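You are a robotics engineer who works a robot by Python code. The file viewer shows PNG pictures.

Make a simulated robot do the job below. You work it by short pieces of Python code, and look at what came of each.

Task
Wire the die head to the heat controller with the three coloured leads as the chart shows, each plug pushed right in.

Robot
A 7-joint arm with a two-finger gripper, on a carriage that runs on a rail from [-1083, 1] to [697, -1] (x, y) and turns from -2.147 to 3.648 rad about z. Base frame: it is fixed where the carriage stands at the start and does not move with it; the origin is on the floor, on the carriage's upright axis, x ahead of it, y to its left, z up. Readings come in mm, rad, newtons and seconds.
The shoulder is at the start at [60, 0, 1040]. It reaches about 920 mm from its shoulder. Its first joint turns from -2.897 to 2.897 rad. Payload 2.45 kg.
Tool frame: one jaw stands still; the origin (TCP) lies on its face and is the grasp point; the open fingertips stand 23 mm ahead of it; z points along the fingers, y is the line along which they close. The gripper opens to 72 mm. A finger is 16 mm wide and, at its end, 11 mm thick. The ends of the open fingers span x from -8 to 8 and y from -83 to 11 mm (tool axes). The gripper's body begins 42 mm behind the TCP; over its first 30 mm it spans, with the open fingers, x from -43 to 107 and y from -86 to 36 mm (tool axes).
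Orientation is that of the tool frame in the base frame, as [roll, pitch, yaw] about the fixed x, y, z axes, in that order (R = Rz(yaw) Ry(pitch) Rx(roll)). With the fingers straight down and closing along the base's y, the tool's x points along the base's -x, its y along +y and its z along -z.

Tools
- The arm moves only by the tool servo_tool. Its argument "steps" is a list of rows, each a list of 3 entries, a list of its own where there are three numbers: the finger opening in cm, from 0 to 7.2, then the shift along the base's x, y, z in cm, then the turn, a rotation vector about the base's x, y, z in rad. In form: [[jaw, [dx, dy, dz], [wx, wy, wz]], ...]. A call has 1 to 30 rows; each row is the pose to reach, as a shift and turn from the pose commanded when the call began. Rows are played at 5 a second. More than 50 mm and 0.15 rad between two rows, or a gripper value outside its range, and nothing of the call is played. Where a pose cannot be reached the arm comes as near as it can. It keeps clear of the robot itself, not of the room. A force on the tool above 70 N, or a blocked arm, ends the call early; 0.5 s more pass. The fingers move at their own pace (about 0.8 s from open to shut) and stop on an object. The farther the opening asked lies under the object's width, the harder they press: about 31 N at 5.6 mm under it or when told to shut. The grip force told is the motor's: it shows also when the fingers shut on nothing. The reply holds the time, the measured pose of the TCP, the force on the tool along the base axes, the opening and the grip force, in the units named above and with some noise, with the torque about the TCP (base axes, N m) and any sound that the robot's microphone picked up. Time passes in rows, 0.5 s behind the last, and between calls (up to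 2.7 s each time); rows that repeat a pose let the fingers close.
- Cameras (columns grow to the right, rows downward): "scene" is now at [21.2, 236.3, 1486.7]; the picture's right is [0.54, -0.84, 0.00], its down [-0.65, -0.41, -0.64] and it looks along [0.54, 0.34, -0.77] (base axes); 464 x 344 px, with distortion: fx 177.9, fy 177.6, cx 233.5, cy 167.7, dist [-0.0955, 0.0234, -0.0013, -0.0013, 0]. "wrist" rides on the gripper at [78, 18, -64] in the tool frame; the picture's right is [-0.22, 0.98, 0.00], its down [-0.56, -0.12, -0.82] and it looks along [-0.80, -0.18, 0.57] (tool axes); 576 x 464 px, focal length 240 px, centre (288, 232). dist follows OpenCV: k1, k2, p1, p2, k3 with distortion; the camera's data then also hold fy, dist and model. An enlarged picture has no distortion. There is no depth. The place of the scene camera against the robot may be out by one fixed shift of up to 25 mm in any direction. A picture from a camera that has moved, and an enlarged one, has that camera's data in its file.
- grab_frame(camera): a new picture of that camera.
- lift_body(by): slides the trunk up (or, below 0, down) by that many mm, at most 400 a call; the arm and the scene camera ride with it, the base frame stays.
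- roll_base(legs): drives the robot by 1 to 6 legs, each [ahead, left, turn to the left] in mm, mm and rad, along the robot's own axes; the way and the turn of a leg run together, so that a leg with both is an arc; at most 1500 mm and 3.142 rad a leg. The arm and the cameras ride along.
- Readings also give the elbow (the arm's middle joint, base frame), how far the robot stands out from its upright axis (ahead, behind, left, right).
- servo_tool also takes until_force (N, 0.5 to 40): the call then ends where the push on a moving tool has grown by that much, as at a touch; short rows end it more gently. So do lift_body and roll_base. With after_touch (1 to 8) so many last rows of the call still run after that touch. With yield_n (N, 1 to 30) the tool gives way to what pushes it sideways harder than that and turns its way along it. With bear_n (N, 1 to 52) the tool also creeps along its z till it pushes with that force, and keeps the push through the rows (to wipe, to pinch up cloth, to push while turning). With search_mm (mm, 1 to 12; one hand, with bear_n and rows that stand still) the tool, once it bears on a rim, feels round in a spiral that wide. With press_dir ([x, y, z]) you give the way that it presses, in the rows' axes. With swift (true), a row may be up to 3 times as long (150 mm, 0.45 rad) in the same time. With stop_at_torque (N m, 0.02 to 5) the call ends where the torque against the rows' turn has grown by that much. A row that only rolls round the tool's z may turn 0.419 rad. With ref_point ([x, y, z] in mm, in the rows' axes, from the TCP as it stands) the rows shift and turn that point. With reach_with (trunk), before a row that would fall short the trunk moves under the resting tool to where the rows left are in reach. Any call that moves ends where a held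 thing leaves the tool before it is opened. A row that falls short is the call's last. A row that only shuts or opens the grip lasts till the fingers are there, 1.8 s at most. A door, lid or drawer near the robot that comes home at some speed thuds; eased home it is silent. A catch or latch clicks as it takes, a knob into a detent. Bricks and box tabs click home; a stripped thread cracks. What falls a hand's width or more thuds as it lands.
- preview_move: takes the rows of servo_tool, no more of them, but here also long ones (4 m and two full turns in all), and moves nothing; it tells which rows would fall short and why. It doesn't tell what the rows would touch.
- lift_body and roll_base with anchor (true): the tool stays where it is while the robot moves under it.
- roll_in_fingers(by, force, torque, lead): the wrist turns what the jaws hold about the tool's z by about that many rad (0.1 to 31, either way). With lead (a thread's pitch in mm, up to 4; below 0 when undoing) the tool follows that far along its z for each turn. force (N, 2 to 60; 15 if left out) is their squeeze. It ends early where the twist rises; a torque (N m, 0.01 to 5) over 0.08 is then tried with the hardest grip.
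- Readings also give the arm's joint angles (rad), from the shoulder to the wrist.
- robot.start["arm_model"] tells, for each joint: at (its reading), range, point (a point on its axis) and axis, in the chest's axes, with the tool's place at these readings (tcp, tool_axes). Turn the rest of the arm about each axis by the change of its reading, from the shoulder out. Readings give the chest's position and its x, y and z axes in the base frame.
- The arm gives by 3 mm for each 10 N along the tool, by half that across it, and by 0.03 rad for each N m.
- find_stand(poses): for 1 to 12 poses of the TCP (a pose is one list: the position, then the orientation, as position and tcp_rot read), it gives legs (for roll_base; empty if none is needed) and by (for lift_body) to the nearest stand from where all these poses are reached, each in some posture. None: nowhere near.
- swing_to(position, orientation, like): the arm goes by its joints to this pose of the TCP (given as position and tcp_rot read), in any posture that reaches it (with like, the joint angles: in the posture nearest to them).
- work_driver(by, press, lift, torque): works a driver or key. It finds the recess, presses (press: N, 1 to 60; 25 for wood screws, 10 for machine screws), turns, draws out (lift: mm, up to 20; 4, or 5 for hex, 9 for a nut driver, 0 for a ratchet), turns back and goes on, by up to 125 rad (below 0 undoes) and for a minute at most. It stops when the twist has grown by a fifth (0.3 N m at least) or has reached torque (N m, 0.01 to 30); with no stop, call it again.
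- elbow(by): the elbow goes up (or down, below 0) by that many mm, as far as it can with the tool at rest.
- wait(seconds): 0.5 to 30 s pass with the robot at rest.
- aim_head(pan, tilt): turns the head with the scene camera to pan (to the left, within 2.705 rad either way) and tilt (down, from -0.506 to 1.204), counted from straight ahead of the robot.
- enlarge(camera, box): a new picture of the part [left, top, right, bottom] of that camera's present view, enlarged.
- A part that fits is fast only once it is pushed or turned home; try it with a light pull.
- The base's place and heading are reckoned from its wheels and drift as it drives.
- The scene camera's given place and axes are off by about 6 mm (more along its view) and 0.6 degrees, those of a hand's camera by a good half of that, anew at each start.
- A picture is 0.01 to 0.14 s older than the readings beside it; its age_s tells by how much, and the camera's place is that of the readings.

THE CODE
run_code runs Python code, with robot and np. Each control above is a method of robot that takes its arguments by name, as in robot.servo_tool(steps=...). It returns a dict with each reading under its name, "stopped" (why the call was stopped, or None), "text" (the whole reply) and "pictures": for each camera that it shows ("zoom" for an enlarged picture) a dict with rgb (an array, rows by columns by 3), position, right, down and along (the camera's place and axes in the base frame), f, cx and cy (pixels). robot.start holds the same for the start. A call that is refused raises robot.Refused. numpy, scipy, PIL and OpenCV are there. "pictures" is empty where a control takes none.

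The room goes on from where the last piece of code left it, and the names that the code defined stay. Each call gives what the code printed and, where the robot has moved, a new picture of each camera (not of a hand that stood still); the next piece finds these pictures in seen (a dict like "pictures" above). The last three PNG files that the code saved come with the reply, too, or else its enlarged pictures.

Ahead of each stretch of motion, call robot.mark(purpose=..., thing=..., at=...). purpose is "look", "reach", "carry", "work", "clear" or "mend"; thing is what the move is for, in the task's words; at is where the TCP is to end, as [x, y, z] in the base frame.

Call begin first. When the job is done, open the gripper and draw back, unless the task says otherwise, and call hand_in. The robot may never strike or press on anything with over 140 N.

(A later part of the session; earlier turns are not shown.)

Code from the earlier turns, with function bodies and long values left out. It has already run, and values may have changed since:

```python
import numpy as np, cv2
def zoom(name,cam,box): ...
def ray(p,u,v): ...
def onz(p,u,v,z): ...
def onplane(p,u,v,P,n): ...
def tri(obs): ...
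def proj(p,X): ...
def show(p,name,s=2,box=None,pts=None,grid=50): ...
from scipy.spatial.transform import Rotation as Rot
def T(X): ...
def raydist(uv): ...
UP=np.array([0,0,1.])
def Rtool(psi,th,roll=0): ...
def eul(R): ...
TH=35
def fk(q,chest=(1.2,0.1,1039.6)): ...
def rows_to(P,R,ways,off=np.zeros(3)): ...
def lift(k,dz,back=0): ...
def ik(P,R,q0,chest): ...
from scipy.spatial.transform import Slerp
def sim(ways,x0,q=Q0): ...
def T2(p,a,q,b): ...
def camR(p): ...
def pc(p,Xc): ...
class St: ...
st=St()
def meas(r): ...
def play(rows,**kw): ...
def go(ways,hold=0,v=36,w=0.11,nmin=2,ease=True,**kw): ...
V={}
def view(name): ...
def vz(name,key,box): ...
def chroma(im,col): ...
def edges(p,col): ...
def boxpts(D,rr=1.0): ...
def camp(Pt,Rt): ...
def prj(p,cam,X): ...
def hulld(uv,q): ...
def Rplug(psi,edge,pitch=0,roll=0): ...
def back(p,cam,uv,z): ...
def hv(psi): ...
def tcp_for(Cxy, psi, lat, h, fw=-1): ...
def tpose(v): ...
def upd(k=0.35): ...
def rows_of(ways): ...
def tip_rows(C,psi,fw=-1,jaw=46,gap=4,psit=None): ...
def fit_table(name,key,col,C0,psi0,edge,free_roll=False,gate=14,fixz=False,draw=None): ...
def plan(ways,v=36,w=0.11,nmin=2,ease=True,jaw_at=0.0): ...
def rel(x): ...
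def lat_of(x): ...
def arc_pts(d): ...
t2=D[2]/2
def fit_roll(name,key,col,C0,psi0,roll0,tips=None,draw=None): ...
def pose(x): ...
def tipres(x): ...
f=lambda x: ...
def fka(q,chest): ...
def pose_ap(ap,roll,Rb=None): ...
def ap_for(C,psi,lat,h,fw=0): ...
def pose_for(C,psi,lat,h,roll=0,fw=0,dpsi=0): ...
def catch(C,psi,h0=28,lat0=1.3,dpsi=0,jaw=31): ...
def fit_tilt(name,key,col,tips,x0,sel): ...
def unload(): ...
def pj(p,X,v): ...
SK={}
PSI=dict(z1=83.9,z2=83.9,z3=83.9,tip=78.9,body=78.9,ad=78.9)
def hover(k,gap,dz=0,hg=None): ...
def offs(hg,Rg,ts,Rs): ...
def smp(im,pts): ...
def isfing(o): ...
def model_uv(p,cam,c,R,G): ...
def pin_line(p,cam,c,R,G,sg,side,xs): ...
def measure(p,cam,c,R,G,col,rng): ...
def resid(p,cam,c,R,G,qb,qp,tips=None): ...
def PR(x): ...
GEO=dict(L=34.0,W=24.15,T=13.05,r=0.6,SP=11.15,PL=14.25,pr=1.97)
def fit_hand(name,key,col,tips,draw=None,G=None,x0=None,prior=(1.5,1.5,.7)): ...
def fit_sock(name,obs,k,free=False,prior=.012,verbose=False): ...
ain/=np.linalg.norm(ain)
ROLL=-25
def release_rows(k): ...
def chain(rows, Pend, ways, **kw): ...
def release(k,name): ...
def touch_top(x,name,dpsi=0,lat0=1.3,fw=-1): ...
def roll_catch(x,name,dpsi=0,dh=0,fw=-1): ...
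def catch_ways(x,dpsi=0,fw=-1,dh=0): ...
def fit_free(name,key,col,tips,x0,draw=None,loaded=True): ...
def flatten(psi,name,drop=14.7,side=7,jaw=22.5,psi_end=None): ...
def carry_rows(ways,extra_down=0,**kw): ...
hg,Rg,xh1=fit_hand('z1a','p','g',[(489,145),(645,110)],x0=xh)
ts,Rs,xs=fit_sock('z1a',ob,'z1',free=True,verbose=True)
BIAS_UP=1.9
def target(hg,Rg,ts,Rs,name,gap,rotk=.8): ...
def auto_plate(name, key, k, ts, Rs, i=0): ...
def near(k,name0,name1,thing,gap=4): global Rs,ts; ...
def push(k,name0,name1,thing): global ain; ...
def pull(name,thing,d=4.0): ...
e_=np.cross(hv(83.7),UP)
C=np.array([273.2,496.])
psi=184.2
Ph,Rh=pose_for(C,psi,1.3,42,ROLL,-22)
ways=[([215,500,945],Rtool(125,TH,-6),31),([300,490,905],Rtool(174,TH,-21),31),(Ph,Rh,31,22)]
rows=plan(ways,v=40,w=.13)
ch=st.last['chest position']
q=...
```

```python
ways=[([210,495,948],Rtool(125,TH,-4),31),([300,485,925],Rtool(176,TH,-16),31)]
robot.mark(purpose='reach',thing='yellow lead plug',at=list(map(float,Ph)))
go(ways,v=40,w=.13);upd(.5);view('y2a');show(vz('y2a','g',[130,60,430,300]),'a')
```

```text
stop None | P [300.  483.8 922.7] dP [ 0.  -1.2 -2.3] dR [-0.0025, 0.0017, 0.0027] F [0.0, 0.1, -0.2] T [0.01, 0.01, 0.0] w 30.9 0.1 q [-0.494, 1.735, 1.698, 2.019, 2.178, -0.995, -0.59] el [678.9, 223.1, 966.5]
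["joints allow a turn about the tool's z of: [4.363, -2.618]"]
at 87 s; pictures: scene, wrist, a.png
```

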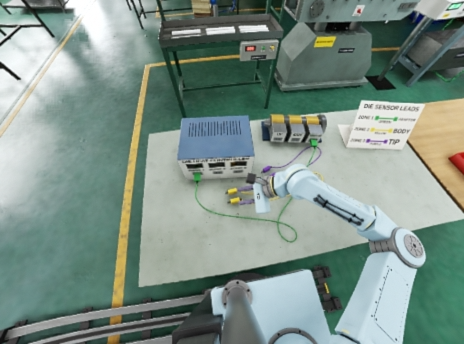

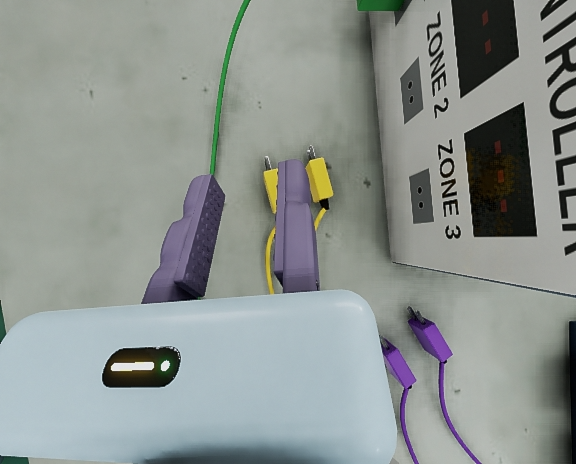

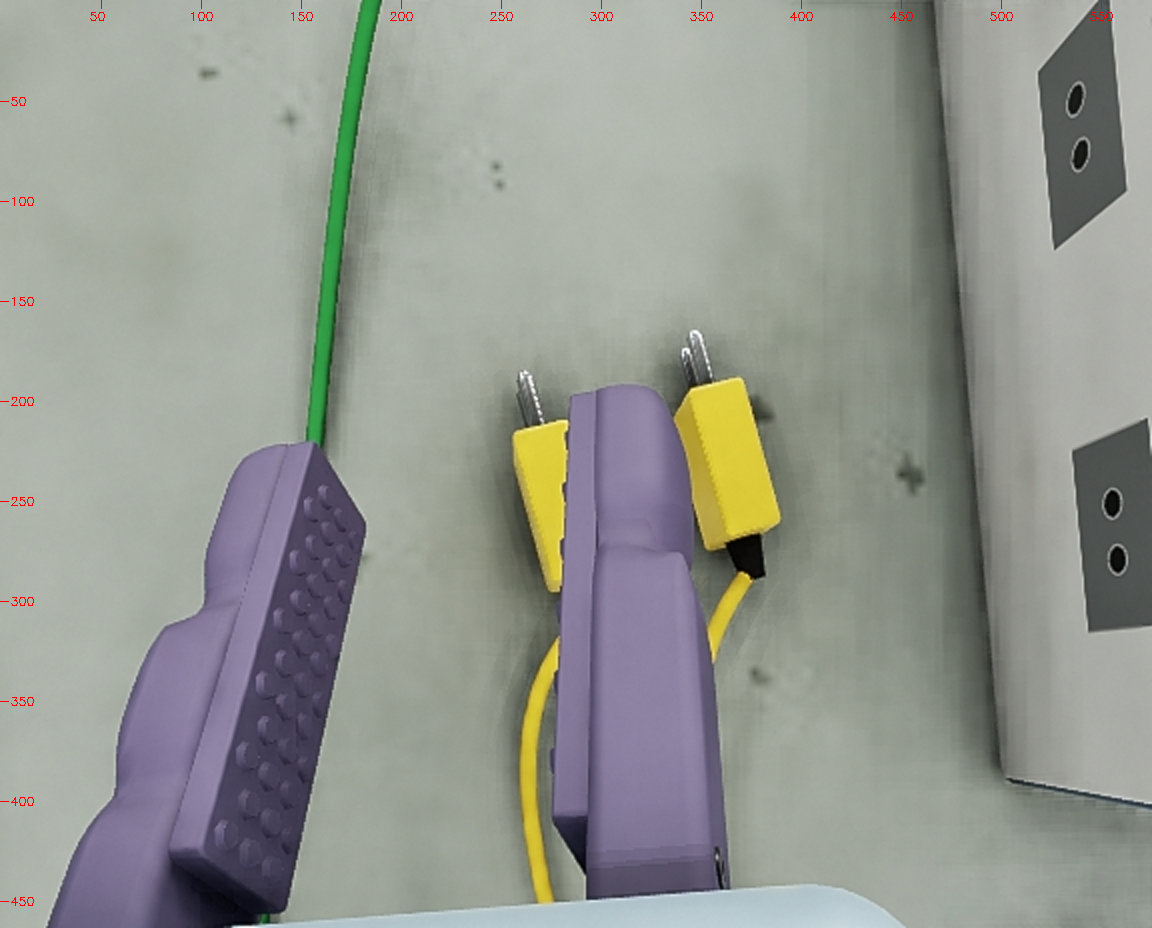

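```python
def jac(q,ch):
    p,Rr,_=fk(q,ch);J=np.zeros((6,7))
    for i in range(7):
        qq=q.copy();qq[i]+=1e-5;p2,R2,_=fk(qq,ch);J[:,i]=np.r_[(p2-p)/300,Rot.from_matrix(R2@Rr.T).as_rotvec()]/1e-5
    return J
q=np.array(st.last['joint angles']);ch=st.last['chest position'];p_,R_,_=fk(q,ch);prev=None;QS=[]
for it in range(28):
    n=np.linalg.svd(jac(q,ch))[2][-1]
    if prev is None: n*=np.sign(fk(q+n*.01,ch)[2][3][2]-fk(q,ch)[2][3][2])
    else: n*=np.sign(n@prev)
    prev=n;q,e=ik(p_,R_,q+n*.12,ch);QS.append(q)
    if it%2==0: print(q,fk(q,ch)[2][3])
print(ik(p_,R_,[-1.3,.9,.2,1.9,1.0,1.2,-.6],ch))
```

```text
[-0.49  1.68  1.65  2.02  2.21 -0.92 -0.64] [681.84 223.13 986.73]
[-0.48  1.58  1.56  2.02  2.28 -0.79 -0.76] [ 684.47  223.01 1025.29]
[-0.49  1.48  1.48  2.02  2.39 -0.68 -0.9 ] [ 682.41  223.94 1060.13]
[-0.5   1.4   1.41  2.02  2.51 -0.59 -1.05] [ 677.25  225.51 1089.9 ]
[-0.51  1.34  1.34  2.02  2.66 -0.53 -1.2 ] [ 670.41  227.42 1114.68]
[-0.53  1.28  1.29  2.02  2.81 -0.48 -1.36] [ 662.78  229.45 1135.45]
[-0.55  1.23  1.24  2.02  2.97 -0.45 -1.52] [ 654.66  231.56 1153.34]
[-0.56  1.18  1.19  2.02  3.14 -0.44 -1.68] [ 646.07  233.76 1169.36]
[-0.58  1.14  1.14  2.02  3.31 -0.44 -1.84] [ 636.8   236.1  1184.28]
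[-0.61  1.09  1.09  2.02  3.48 -0.45 -1.99] [ 626.53  238.67 1198.73]
[-0.64  1.05  1.03  2.02  3.65 -0.47 -2.14] [ 614.76  241.58 1213.18]
[-0.67  1.    0.96  2.02  3.82 -0.5  -2.27] [ 600.85  245.   1228.02]
[-0.72  0.95  0.89  2.02  3.99 -0.56 -2.4 ] [ 584.07  249.08 1243.34]
[-0.77  0.9   0.79  2.02  4.15 -0.63 -2.5 ] [ 563.83  253.98 1258.8 ]
(array([-1.32,  0.73,  0.04,  2.02,  1.01,  1.18, -0.18]), np.float64(0.0001613724710115939))
at 87 s; pictures: none, as the robot has not moved
```

```python
def seq_ways(C,psi,k,mids):
    w_=[(*pose_for(C,psi,1.3,42,ROLL,-22),31),(*pose_for(C,psi,17,15,ROLL),31),(*pose_for(C,psi,22,1,0),31),(*pose_for(C,psi,22,50,0),31)]
    return w_+mids+[(*hover(k,28),31),(*hover(k,-14),31)]
w1=seq_ways(np.array([273.2,496.]),184.2,'body',[([420,540,930],Rtool(128,TH),31)])
w2=[(*hover('body',28,60),31)]+seq_ways(np.array([270,536.3]),184.2,'z2',[([250,520,890],Rtool(130,TH),31)])
print(robot.preview_move(steps=rows_of(w1+w2))['text'])
def sim2(ways,q):
    p,R,_=fk(q,ch)
    for P,Rr,nm in ways:
        sl=Slerp([0,1],Rot.from_matrix([R,Rr]));mx=0;lo=1e9
        for s in np.linspace(0,1,12)[1:]:
            q,e=ik(p+(np.array(P)-p)*s,sl(s).as_matrix(),q,ch);mx=max(mx,abs(q[4]));lo=min(lo,fk(q,ch)[2][3][2])
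        p,R=np.array(P,float),Rr;print(q,round(e,4),fk(q,ch)[2][3],round(mx,2),round(lo))
sim2(w1+w2,QS[5])
```

```text
every row is in reach
[-0.49  1.65  1.43  1.94  2.38 -0.74 -1.22] 0.0 [683.21 222.1  992.74] 2.44 993
[-0.55  1.68  1.4   1.9   2.32 -0.69 -1.23] 0.0001 [665.88 243.58 975.98] 2.37 976
[-0.68  1.63  1.35  1.68  2.7  -1.   -1.04] 0.0 [635.14 282.88 997.43] 2.7 979
[-0.67  1.55  1.4   1.71  2.76 -1.03 -0.98] 0.0001 [ 638.21  281.38 1030.89] 2.76 1001
[-0.46  1.05  1.08  2.03  2.49  0.02 -0.59] 0.0 [ 652.42  189.91 1214.34] 2.72 1039
[-0.9   0.97  0.41  1.72  3.03  0.51 -0.55] 0.0 [ 553.05  287.17 1227.78] 3.03 1222
[-0.95  1.03  0.38  1.55  3.1   0.38 -0.54] 0.0001 [ 545.09  305.72 1207.37] 3.1 1207
[-0.9   0.85  0.41  1.74  3.11  0.39 -0.52] 0.0 [ 536.99  266.19 1268.93] 3.11 1213
[-0.56  1.73  1.53  1.8   2.36 -0.89 -1.17] 0.0001 [662.55 244.46 961.67] 2.9 962
[-0.62  1.77  1.51  1.75  2.31 -0.85 -1.18] 0.0001 [643.7  262.43 944.54] 2.36 945
[-0.75  1.7   1.44  1.51  2.68 -1.15 -0.98] 0.0 [611.18 302.21 973.13] 2.68 948
[-0.74  1.62  1.48  1.54  2.74 -1.17 -0.92] 0.0001 [ 615.39  302.66 1005.63] 2.74 976
[-1.08  0.85  0.63  2.19  2.48  0.61 -0.53] 0.0001 [ 478.61  297.74 1271.88] 2.66 1012
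[-1.6   0.83  0.38  2.19  3.44  1.12 -0.69] 0.0 [ 318.19  322.87 1276.18] 3.44 1276
[-1.58  0.86  0.37  2.07  3.49  1.01 -0.73] 0.0001 [ 326.27  330.72 1266.31] 3.49 1266
at 87 s; pictures: scene, wrist
```

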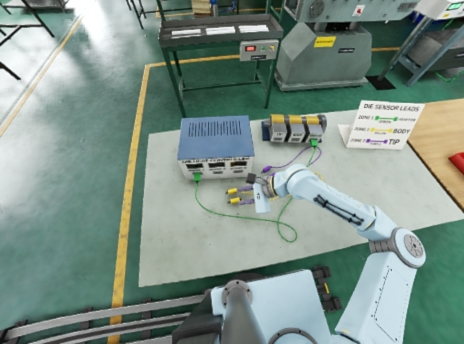

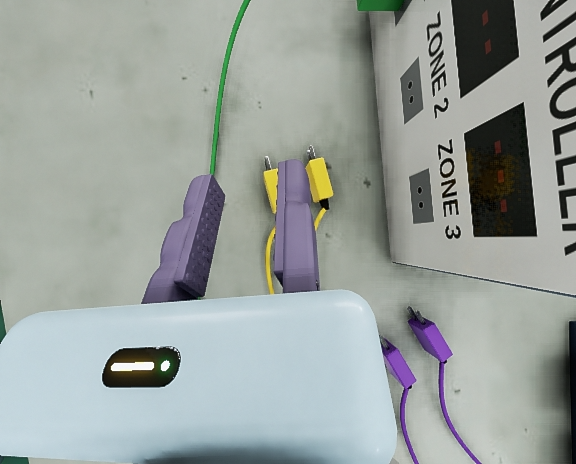

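```python
v=V['y2a'];cam=camp(*tpose(v));print([back(v['z']['g'],cam,np.array(uv)/2,803) for uv in [(370,5),(335,220),(316,435),(265,918)]])
robot.mark(purpose='reach',thing='yellow lead plug',at=list(map(float,Ph)))
r=robot.elbow(by=150);print(r['stopped'],r['elbow'],r['joint angles'],r['position']);st.last=r;upd(.5)
go([(Ph,Rh,31)],v=24,nmin=4);upd(.5);view('y2b');vz('y2b','g',[215,70,375,225]);x=fit_table('y2b','g','y',C,psi,True,draw='a');rel(x);x1=fit_table('y2b','g','y',[270,536.3],184.3,True)
```

```text
[array([140.03, 472.11, 803.  ]), array([191.09, 454.24, 803.  ]), array([241.65, 440.42, 803.  ]), array([351.5 , 408.45, 803.  ])]
None [670.8, 224.7, 1114.6] [-0.513, 1.337, 1.344, 2.021, 2.651, -0.522, -1.203] [299.8, 483.9, 924.6]
stop None | P [309.5 492.1 860. ] dP [-0.37  0.47 -0.9 ] dR [0.0043, -0.0014, 0.0043] F [-0.1, 0.1, 0.7] T [0.03, 0.0, 0.0] w 30.9 0.0 q [-0.494, 1.607, 1.379, 1.943, 2.431, -0.679, -1.311] el [685.1, 226.3, 1013.1]
["joints allow a turn about the tool's z of: [4.712, -2.094]"]
fit [272.16 493.57 801.89 184.11   0.  ] n 195 med 0.34
apex [294.86 499.15 842.56] lat 3.94 fw -23.04 h 40.67
fit [268.92 533.83 801.81 184.51   0.  ] n 201 med 0.28
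at 90 s; pictures: scene, wrist, a.png
```

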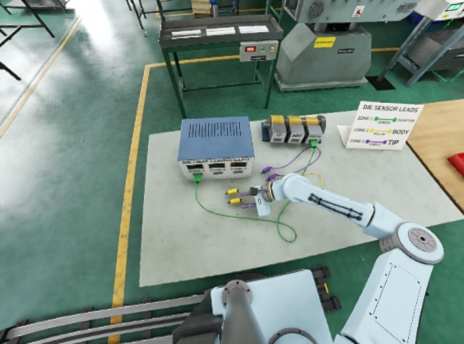

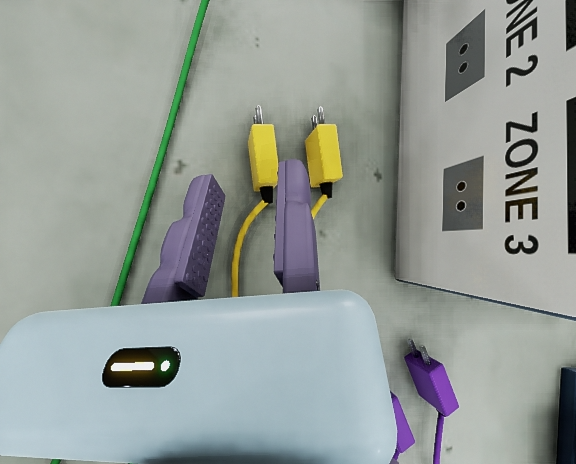

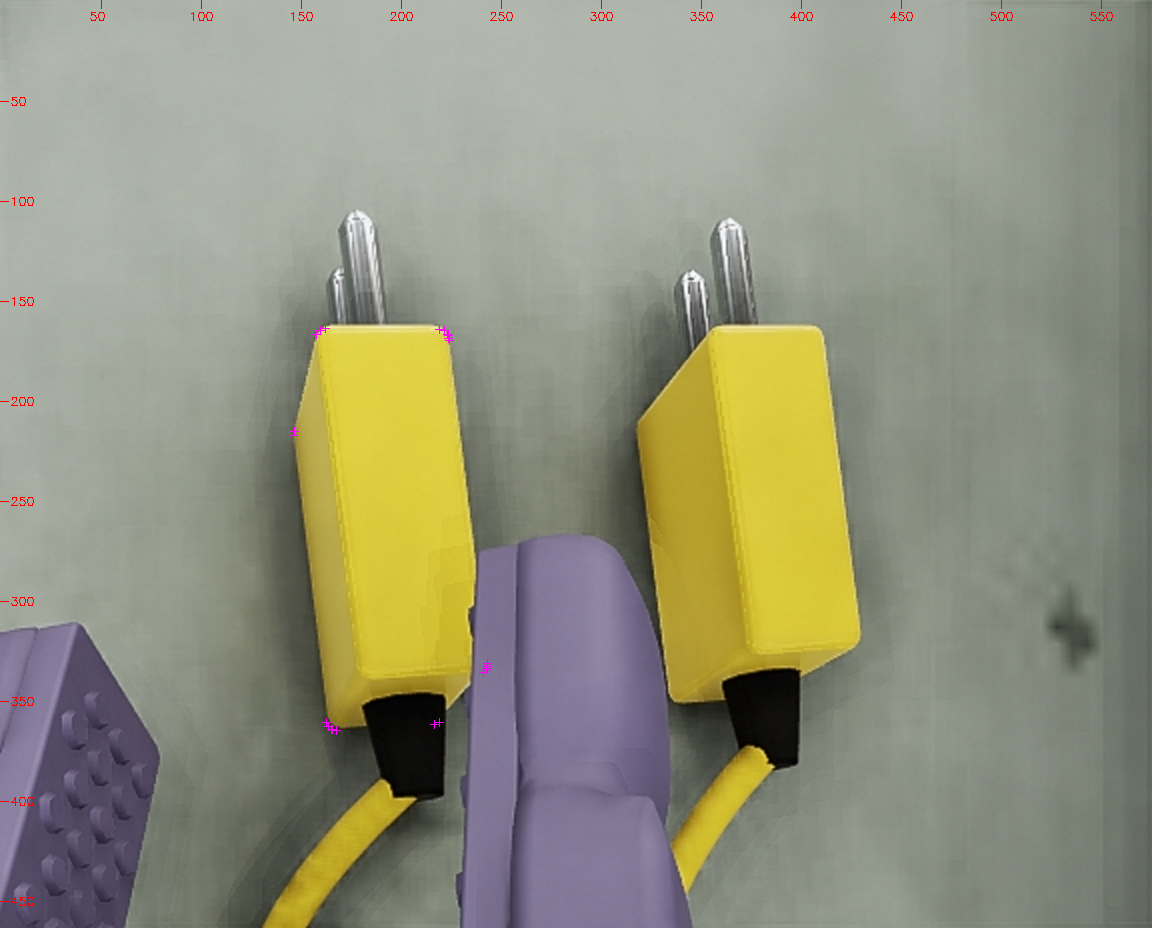

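```python
JW=28.5
def touch_top(x,name,dpsi=0,lat0=1.3,fw=-1,dh=0):
    C=x[:2];psi=x[3]
    ways=[(*pose_for(C,psi,lat0,h+dh,ROLL,f,dpsi),JW if st.j>JW+3 or st.j==JW else st.j) for h,f in [(38,fw-14),(32.5,fw-6),(28.5,fw-1),(26.3,fw),(24.7,fw),(23.4,fw),(23.4,fw),(23.4,fw)]]
    robot.mark(purpose='reach',thing=name,at=list(map(float,ways[-1][0])))
    return play(rows_of(ways))
def roll_catch(x,name,dpsi=0,dh=0,fw=-1,jaw=None):
    C=x[:2];psi=x[3];jw=jaw or st.j
    ways=[(*pose_for(C,psi,t2+l,h+dh,ROLL,fw,dpsi),j) for l,h,j in [(-4.8,22.3,jw),(-2.0,22.0,jw),(1.8,22.0,jw),(5.3,21.2,jw),(8,19.2,jw),(9.6,16.8,jw),(10.2,14.9,jw),(10.2,14.7,22.5),(10.2,14.7,22.5)]]
    robot.mark(purpose='work',thing=name+', rolled flat so its pins match the socket',at=list(map(float,ways[-1][0])))
    return play(rows_of(ways))
r=touch_top(x,'yellow lead plug');view('y2c');vz('y2c','g',[215,90,345,235]);xb=fit_table('y2c','g','y',x[:2],psi,True,draw='a');rel(xb)
```

```text
stop None | P [289.3 488.4 841.6] dP [ 1.42  0.77 -0.7 ] dR [-0.003, -0.0004, 0.0027] F [-0.9, -0.6, 2.0] T [0.0, 0.04, 0.02] w 30.9 0.0 q [-0.532, 1.618, 1.337, 1.958, 2.367, -0.606, -1.292] el [674.6, 236.8, 1005.8]
['mean force: [0.28, -0.51, 2.96]', "joints allow a turn about the tool's z of: [4.712, -2.094]"]
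fit [271.66 492.76 801.17 183.98   0.  ] n 172 med 0.2
apex [273.07 494.93 824.4 ] lat 2.08 fw -1.56 h 23.23
at 92 s; pictures: scene, wrist, a.png
```

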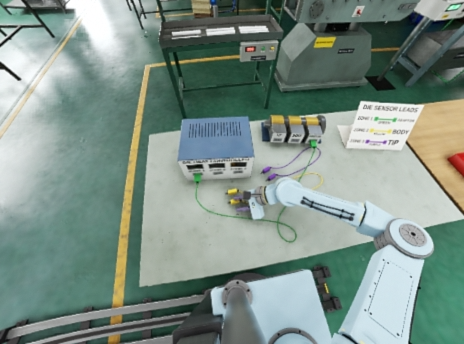

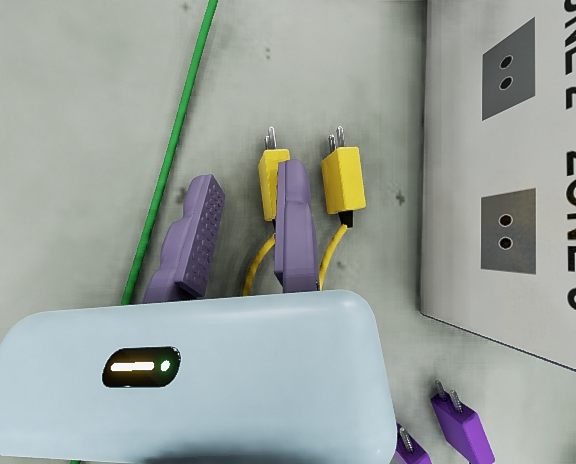

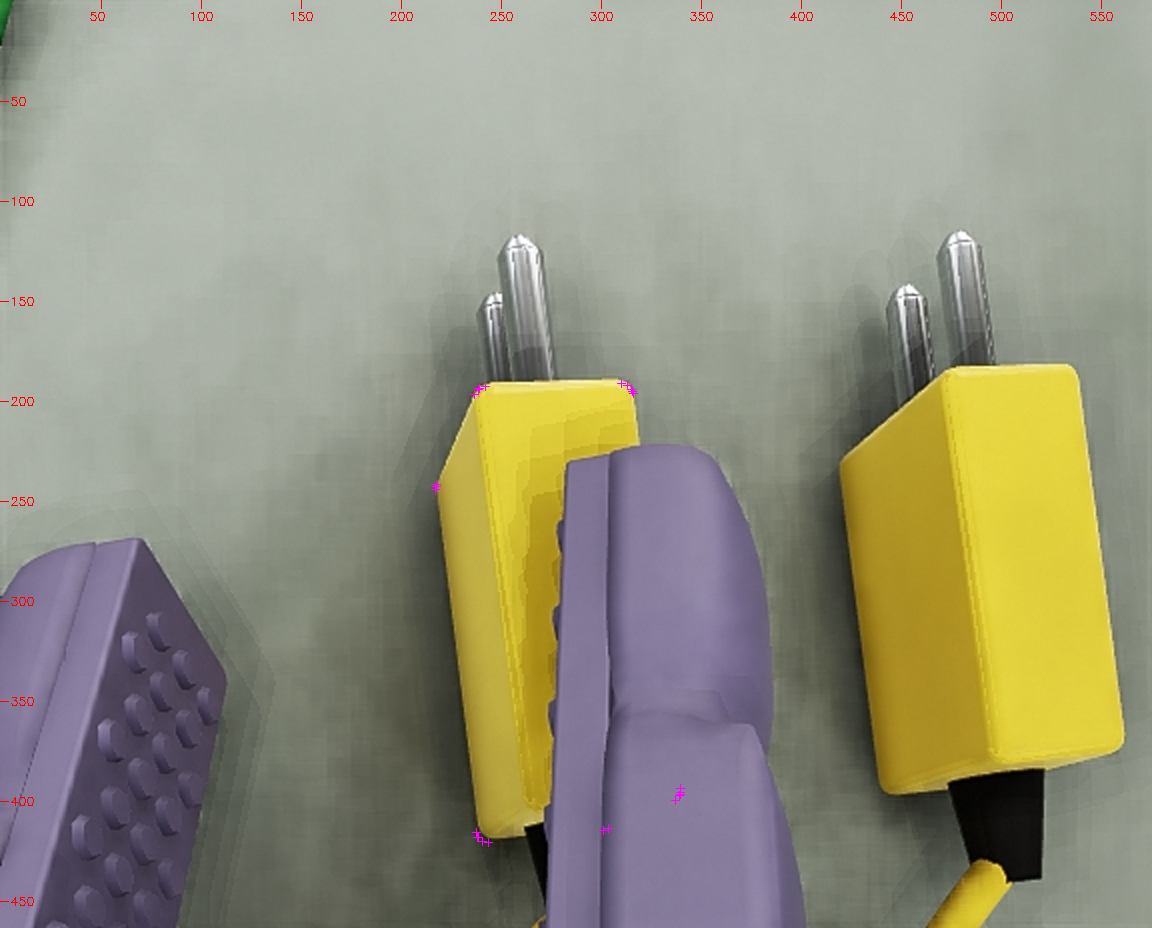

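```python
r=roll_catch(xb,'yellow lead plug',jaw=28);view('y2d');show(vz('y2d','g',[200,100,330,245]),'a')
```

```text
stop None | P [287.4 503.7 833.3] dP [ 1.11  1.5  -0.3 ] dR [0.0009, 0.001, -0.0014] F [-0.1, -0.9, 2.9] T [-0.04, 0.07, 0.03] w 26.5 17.4 q [-0.559, 1.644, 1.34, 1.904, 2.37, -0.623, -1.307] el [665.2, 244.7, 993.4]
["joints allow a turn about the tool's z of: [4.712, -2.094]"]
at 94 s; pictures: scene, wrist, a.png
```

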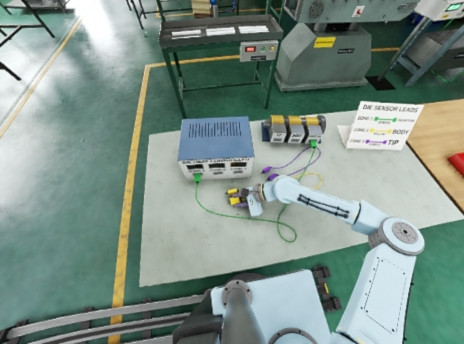

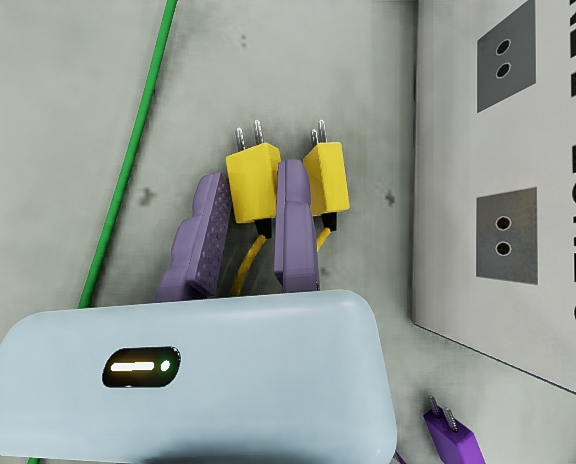

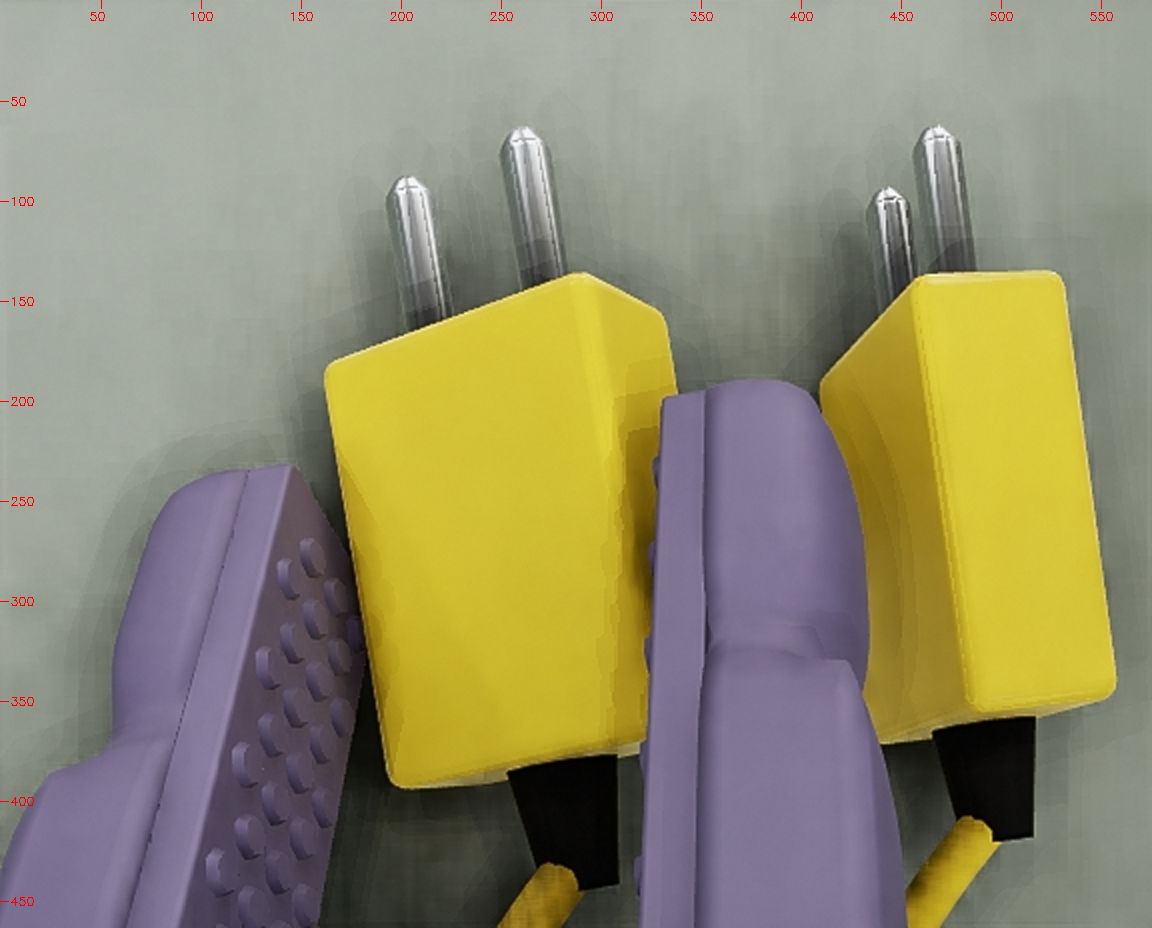

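```python
r=flatten(xb[3],'yellow lead plug',drop=14.7,side=0);view('y2e');show(vz('y2e','p',[205,105,300,230]),'a')
Ph,Rh=hover('body',28,dz=1)
ways=[(st.P+UP*28-st.R[:,1]*2,st.R,10,14),([320,500,900],Rtool(168,TH),10),([430,545,930],Rtool(122,TH),10),([545,600,905],Rtool(86,TH),10),(Ph,Rh,10,20)]
rows=carry_rows(ways,v=36,w=.125);print(len(rows),Ph,robot.preview_move(steps=rows[:30])['text'])
```

```text
stop None | P [286.5 513.6 821.6] dP [0.79 3.08 0.85] dR [0.003, 0.0033, 0.0025] F [0.7, 0.3, 7.7] T [-0.07, -0.02, 0.02] w 24.3 12.1 q [-0.656, 1.667, 1.37, 1.705, 2.635, -1.007, -0.998] el [639.7, 276.9, 990.1]
["joints allow a turn about the tool's z of: [4.189, -2.443]"]
24 [580.49 637.74 870.49] every row is in reach
at 96 s; pictures: scene, wrist, a.png
```

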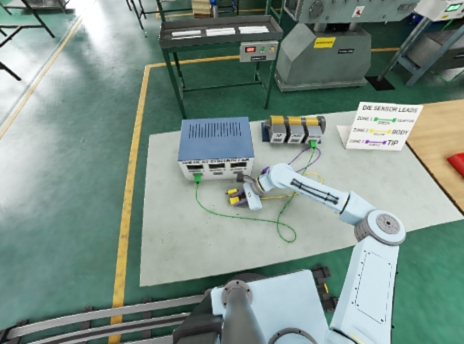

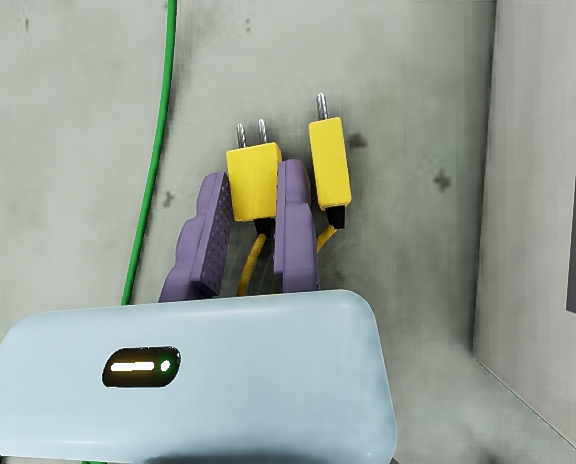

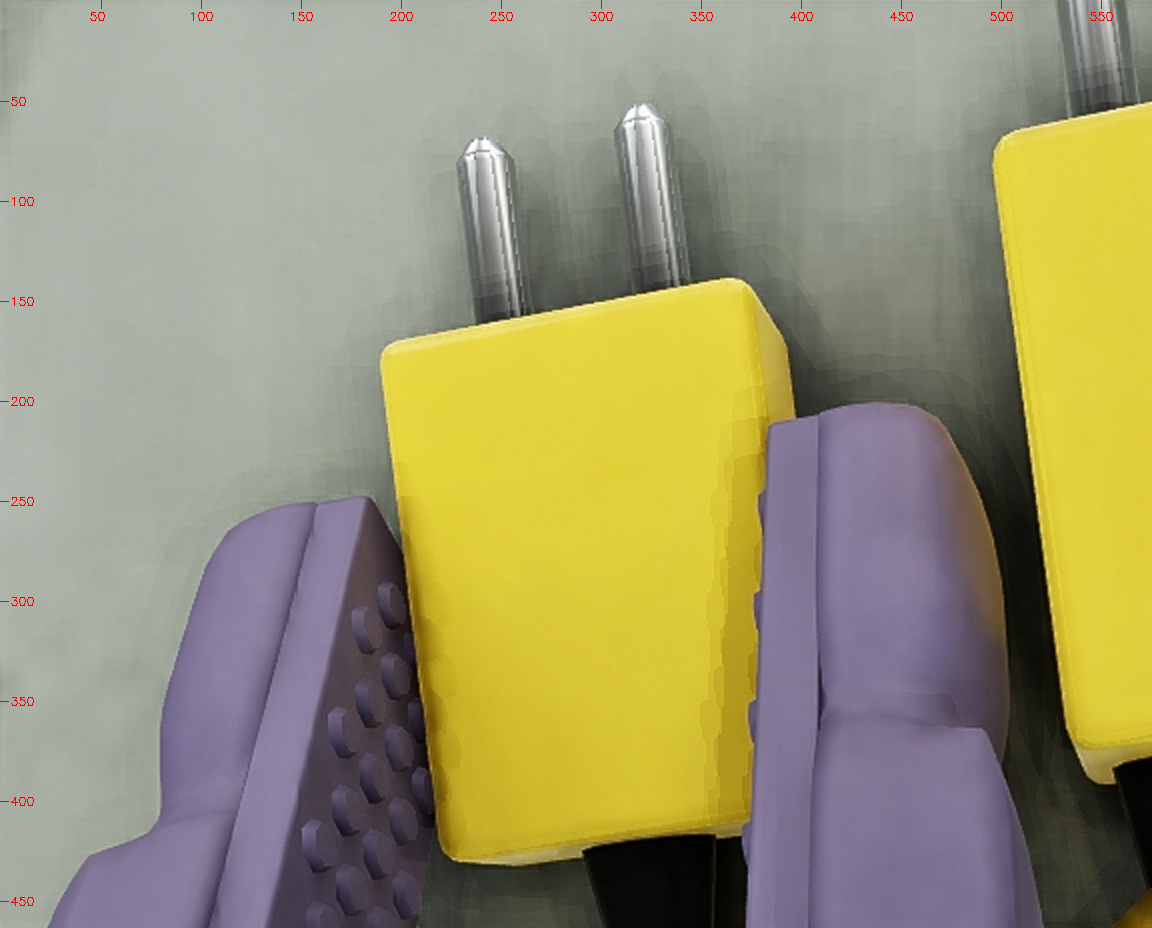

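```python
robot.mark(purpose='carry',thing='yellow lead plug to BODY',at=list(map(float,Ph)))
play(rows);upd(.7);view('bda');show(vz('bda','s',[190,30,290,120]),'a');show(vz('bda','p',[205,105,300,230]),'b');show(vz('bda','n',[0,60,160,170]),'c')
```

```text
stop None | P [581.6 638.4 870.3] dP [ 1.11  0.66 -0.19] dR [0.0022, 0.0052, 0.0038] F [0.2, -0.1, -0.7] T [0.02, -0.02, 0.0] w 23.8 29.2 q [-1.175, 0.939, -0.005, 1.717, 2.63, 0.574, 0.07] el [480.4, 324.3, 1242.3]
["joints allow a turn about the tool's z of: [3.316, -3.491]"]
at 101 s; pictures: scene, wrist, a.png, b.png, c.png
```

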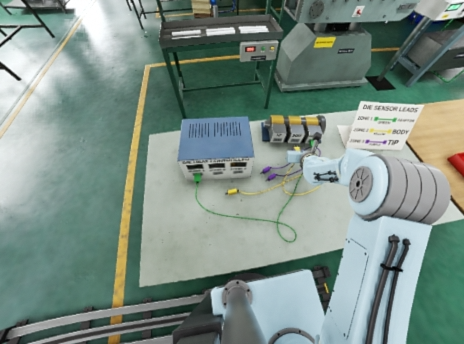

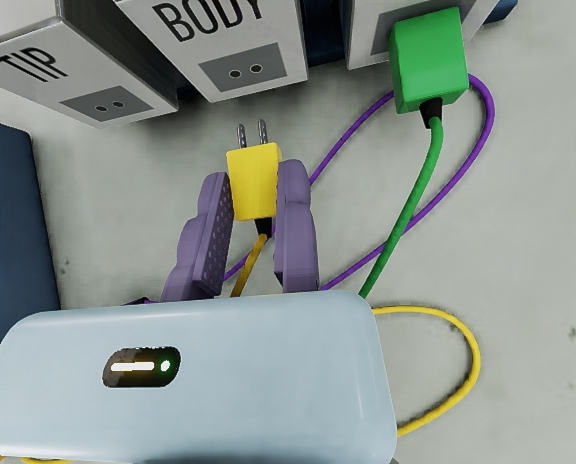

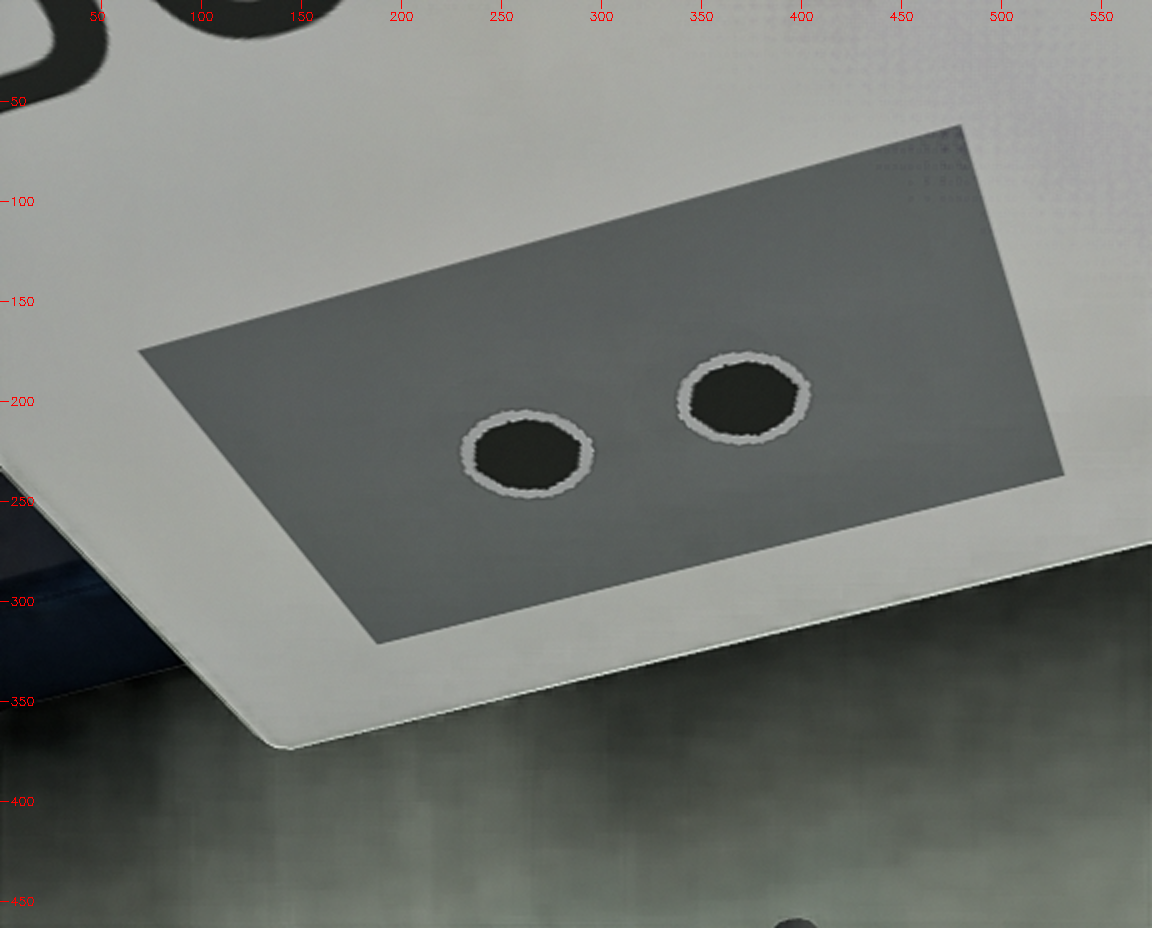

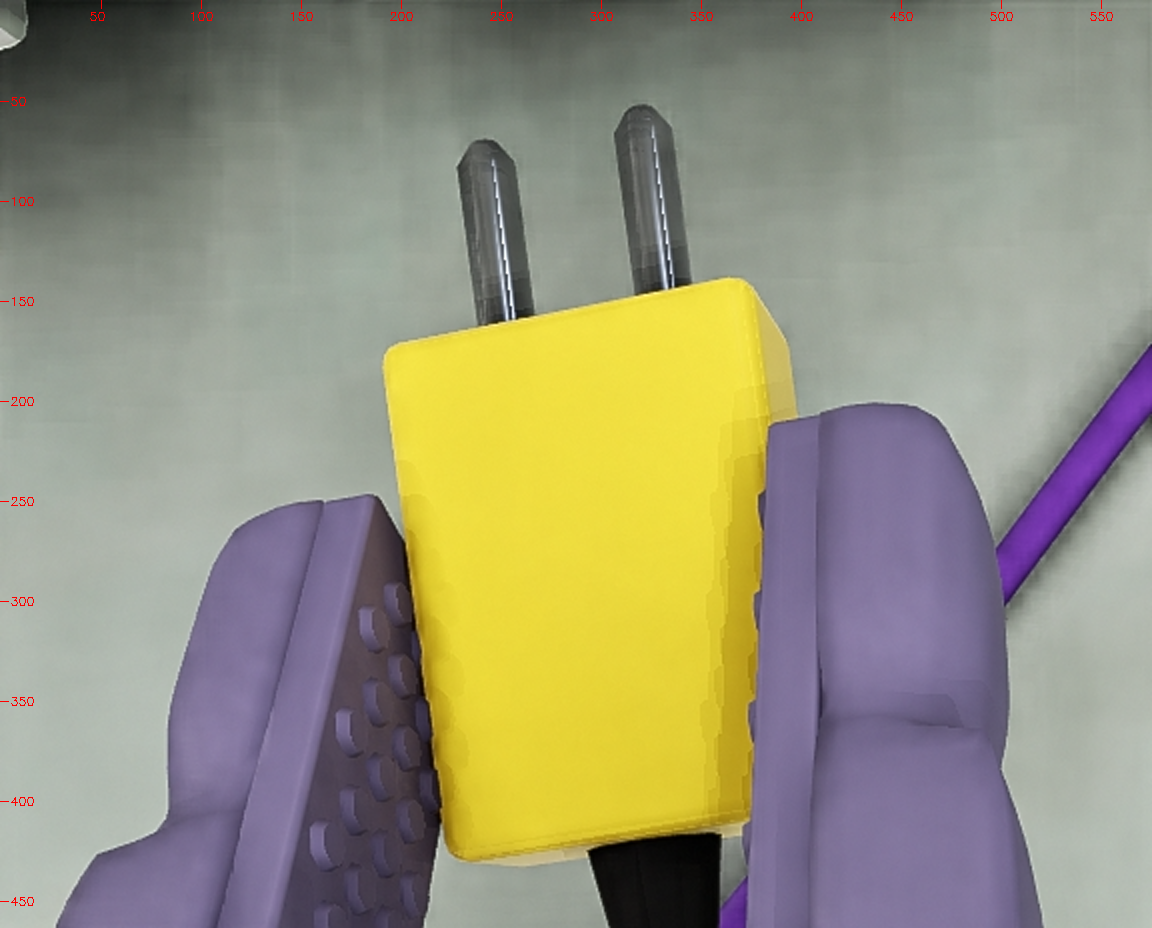

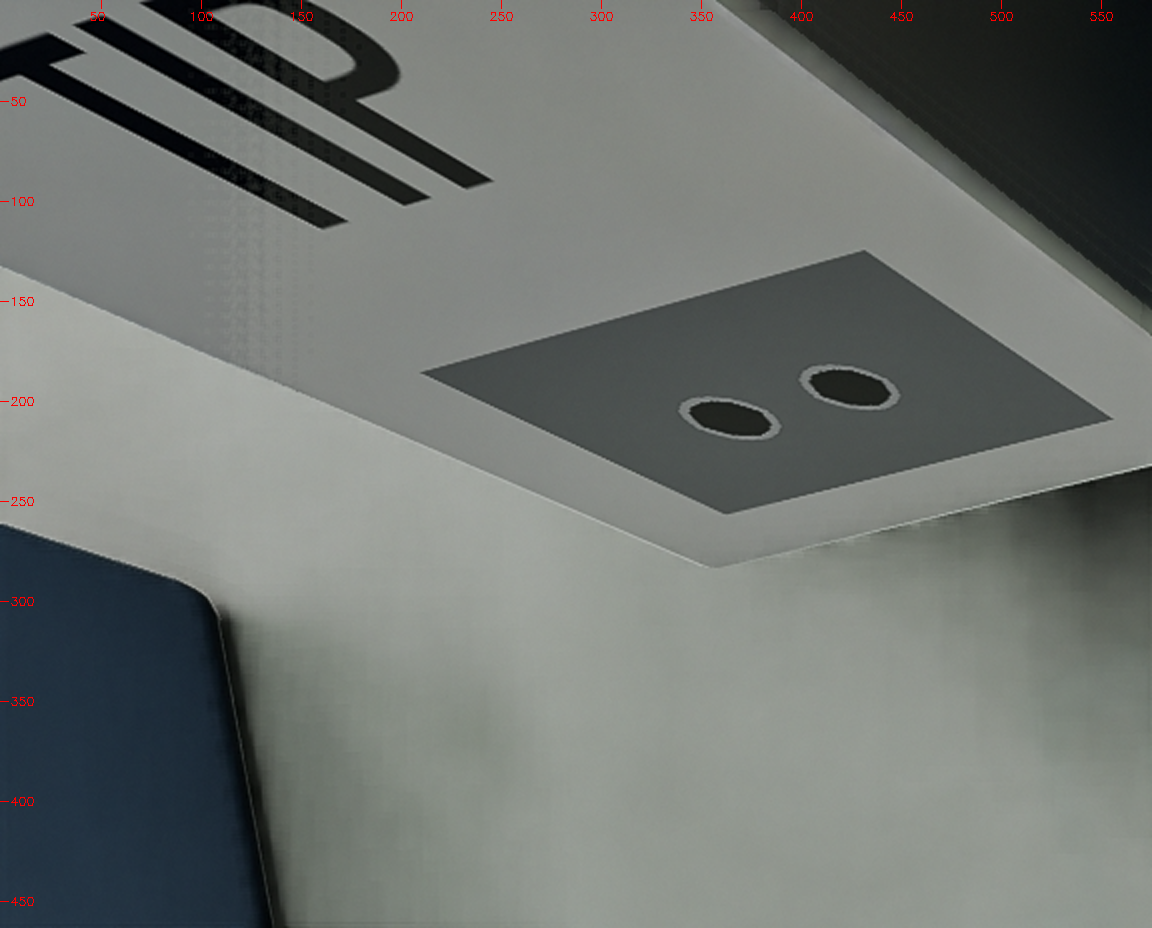

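```python
hg,Rg,xh2=fit_hand('bda','p','y',[(484,144),(640,109)],x0=xh1);print(xh1)
ob=[('s',0,'TL',(138,351)),('s',0,'TR',(961,124)),('s',0,'BR',(1065,475)),('s',0,'BL',(377,644)),('s',0,'a',(527,454)),('s',0,'b',(744,398)),
('n',-1,'TL',(420,372)),('n',-1,'TR',(864,250)),('n',-1,'BR',(1114,419)),('n',-1,'BL',(726,514)),('n',-1,'a',(729,418)),('n',-1,'b',(849,387))]
ts,Rs,xs=fit_sock('bda',ob,'body');offs(hg,Rg,ts,Rs)
```

```text
hand [ -1.77 -11.73  20.23  -2.95  -1.95  -0.56] 132 58 med 0.42 tip [ 17.02 -11.45  45.2 ] tipres [-0.35 -2.03  0.19 -2.86]
[ -2.15 -11.72  20.85  -3.75  -1.79  -0.72]
sock tool [ 30.95 -11.28  67.91] rot deg [-0.18 -0.26 -0.02] [38.48 23.6  81.1   0.43] world [584.55 712.39 856.88] maxres 1.0
tip in socket frame (in, left, up) [-26.56   0.06   1.71] rot deg [-2.5  -1.74 -0.36]
at 101 s; pictures: none, as the robot has not moved
```

```python
BIAS_UP=2.3;SK['body']=np.array([584.5,712.6,856.6])
near('body','bda','bdb','yellow lead plug to BODY')
```

```text
stop None | P [586.4 661.6 872.1] dP [0.05 1.2  0.62] dR [-0.0001, -0.0043, -0.0042] F [-0.3, 0.7, -0.5] T [0.02, 0.02, -0.02] w 23.8 29.4 q [-1.203, 0.969, -0.037, 1.621, 2.581, 0.499, 0.187] el [473.5, 336.0, 1233.8]
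["joints allow a turn about the tool's z of: [3.142, -3.84]"]
sock tool [ 16.89 -11.74  49.57] rot deg [ 0.01 -0.17  0.1 ] [38.48 23.6  81.1   0.43] world [584.49 711.9  856.49] maxres 0.6
tip in socket frame (in, left, up) [-3.45 -0.32  2.65] rot deg [-2.62 -1.25 -0.34]
at 103 s; pictures: scene, wrist, a.png
```

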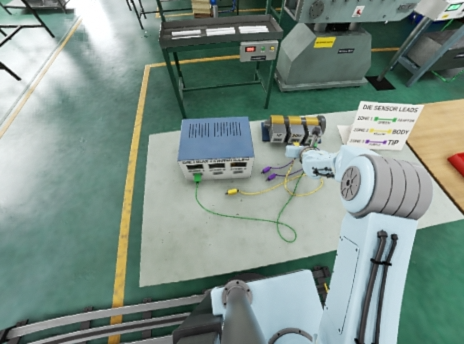

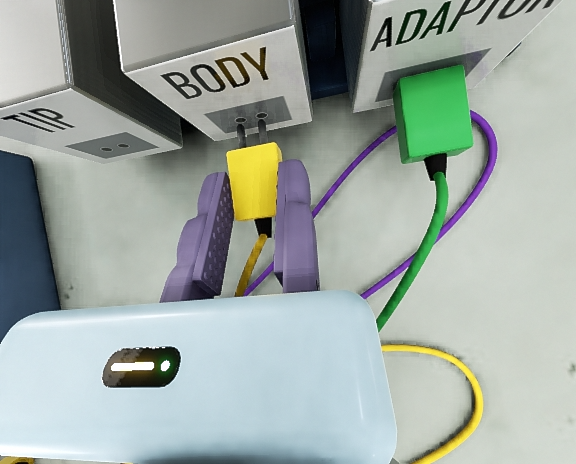

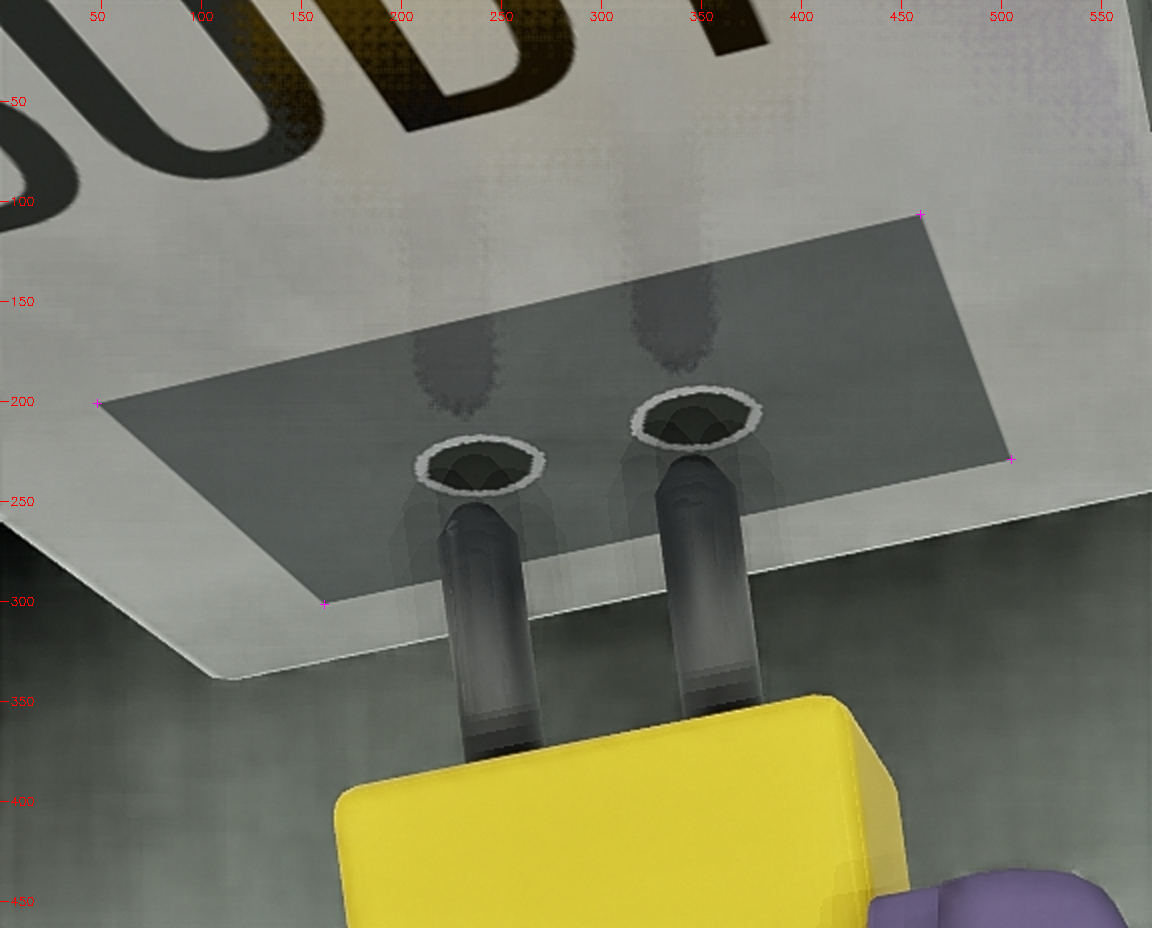

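```python
r=push('body','bdb','bdc','yellow lead plug into BODY')
if 'snap' in r['text']: r=pull('bdd','yellow lead plug in BODY',3.8)
```

```text
stop stopped in row 15: the force on the tool changed by as much as was asked; the commanded pose now lies on the row's line, as far along as the tool got | P [589.3 676.9 871.3] dP [0. 0. 0.] dR [0.0, 0.0, 0.0] F [-2.1, -3.7, 0.9] T [0.0, -0.01, 0.05] w 23.8 29.5 q [-1.187, 0.997, -0.009, 1.545, 2.56, 0.436, 0.223] el [479.8, 336.3, 1224.2]
["joints allow a turn about the tool's z of: [3.142, -4.189]", 'heard: snap', "stopped in row 15: the force on the tool changed by as much as was asked; the commanded pose now lies on the row's line, as far along as the tool got"]
seat 17.0 moved 15.6
stop None | P [589.2 676.8 871.2] dP [ 0.66  3.62 -0.4 ] dR [0.0017, -0.0015, 0.0004] F [-0.8, 5.1, -1.0] T [0.02, -0.03, -0.06] w 23.7 29.8 q [-1.19, 0.995, -0.012, 1.55, 2.564, 0.442, 0.22] el [477.2, 334.2, 1222.5]
['mean force: [0.14, 4.62, -0.43]', "joints allow a turn about the tool's z of: [3.142, -4.189]"]
at 107 s; pictures: scene, wrist, a.png, b.png
```

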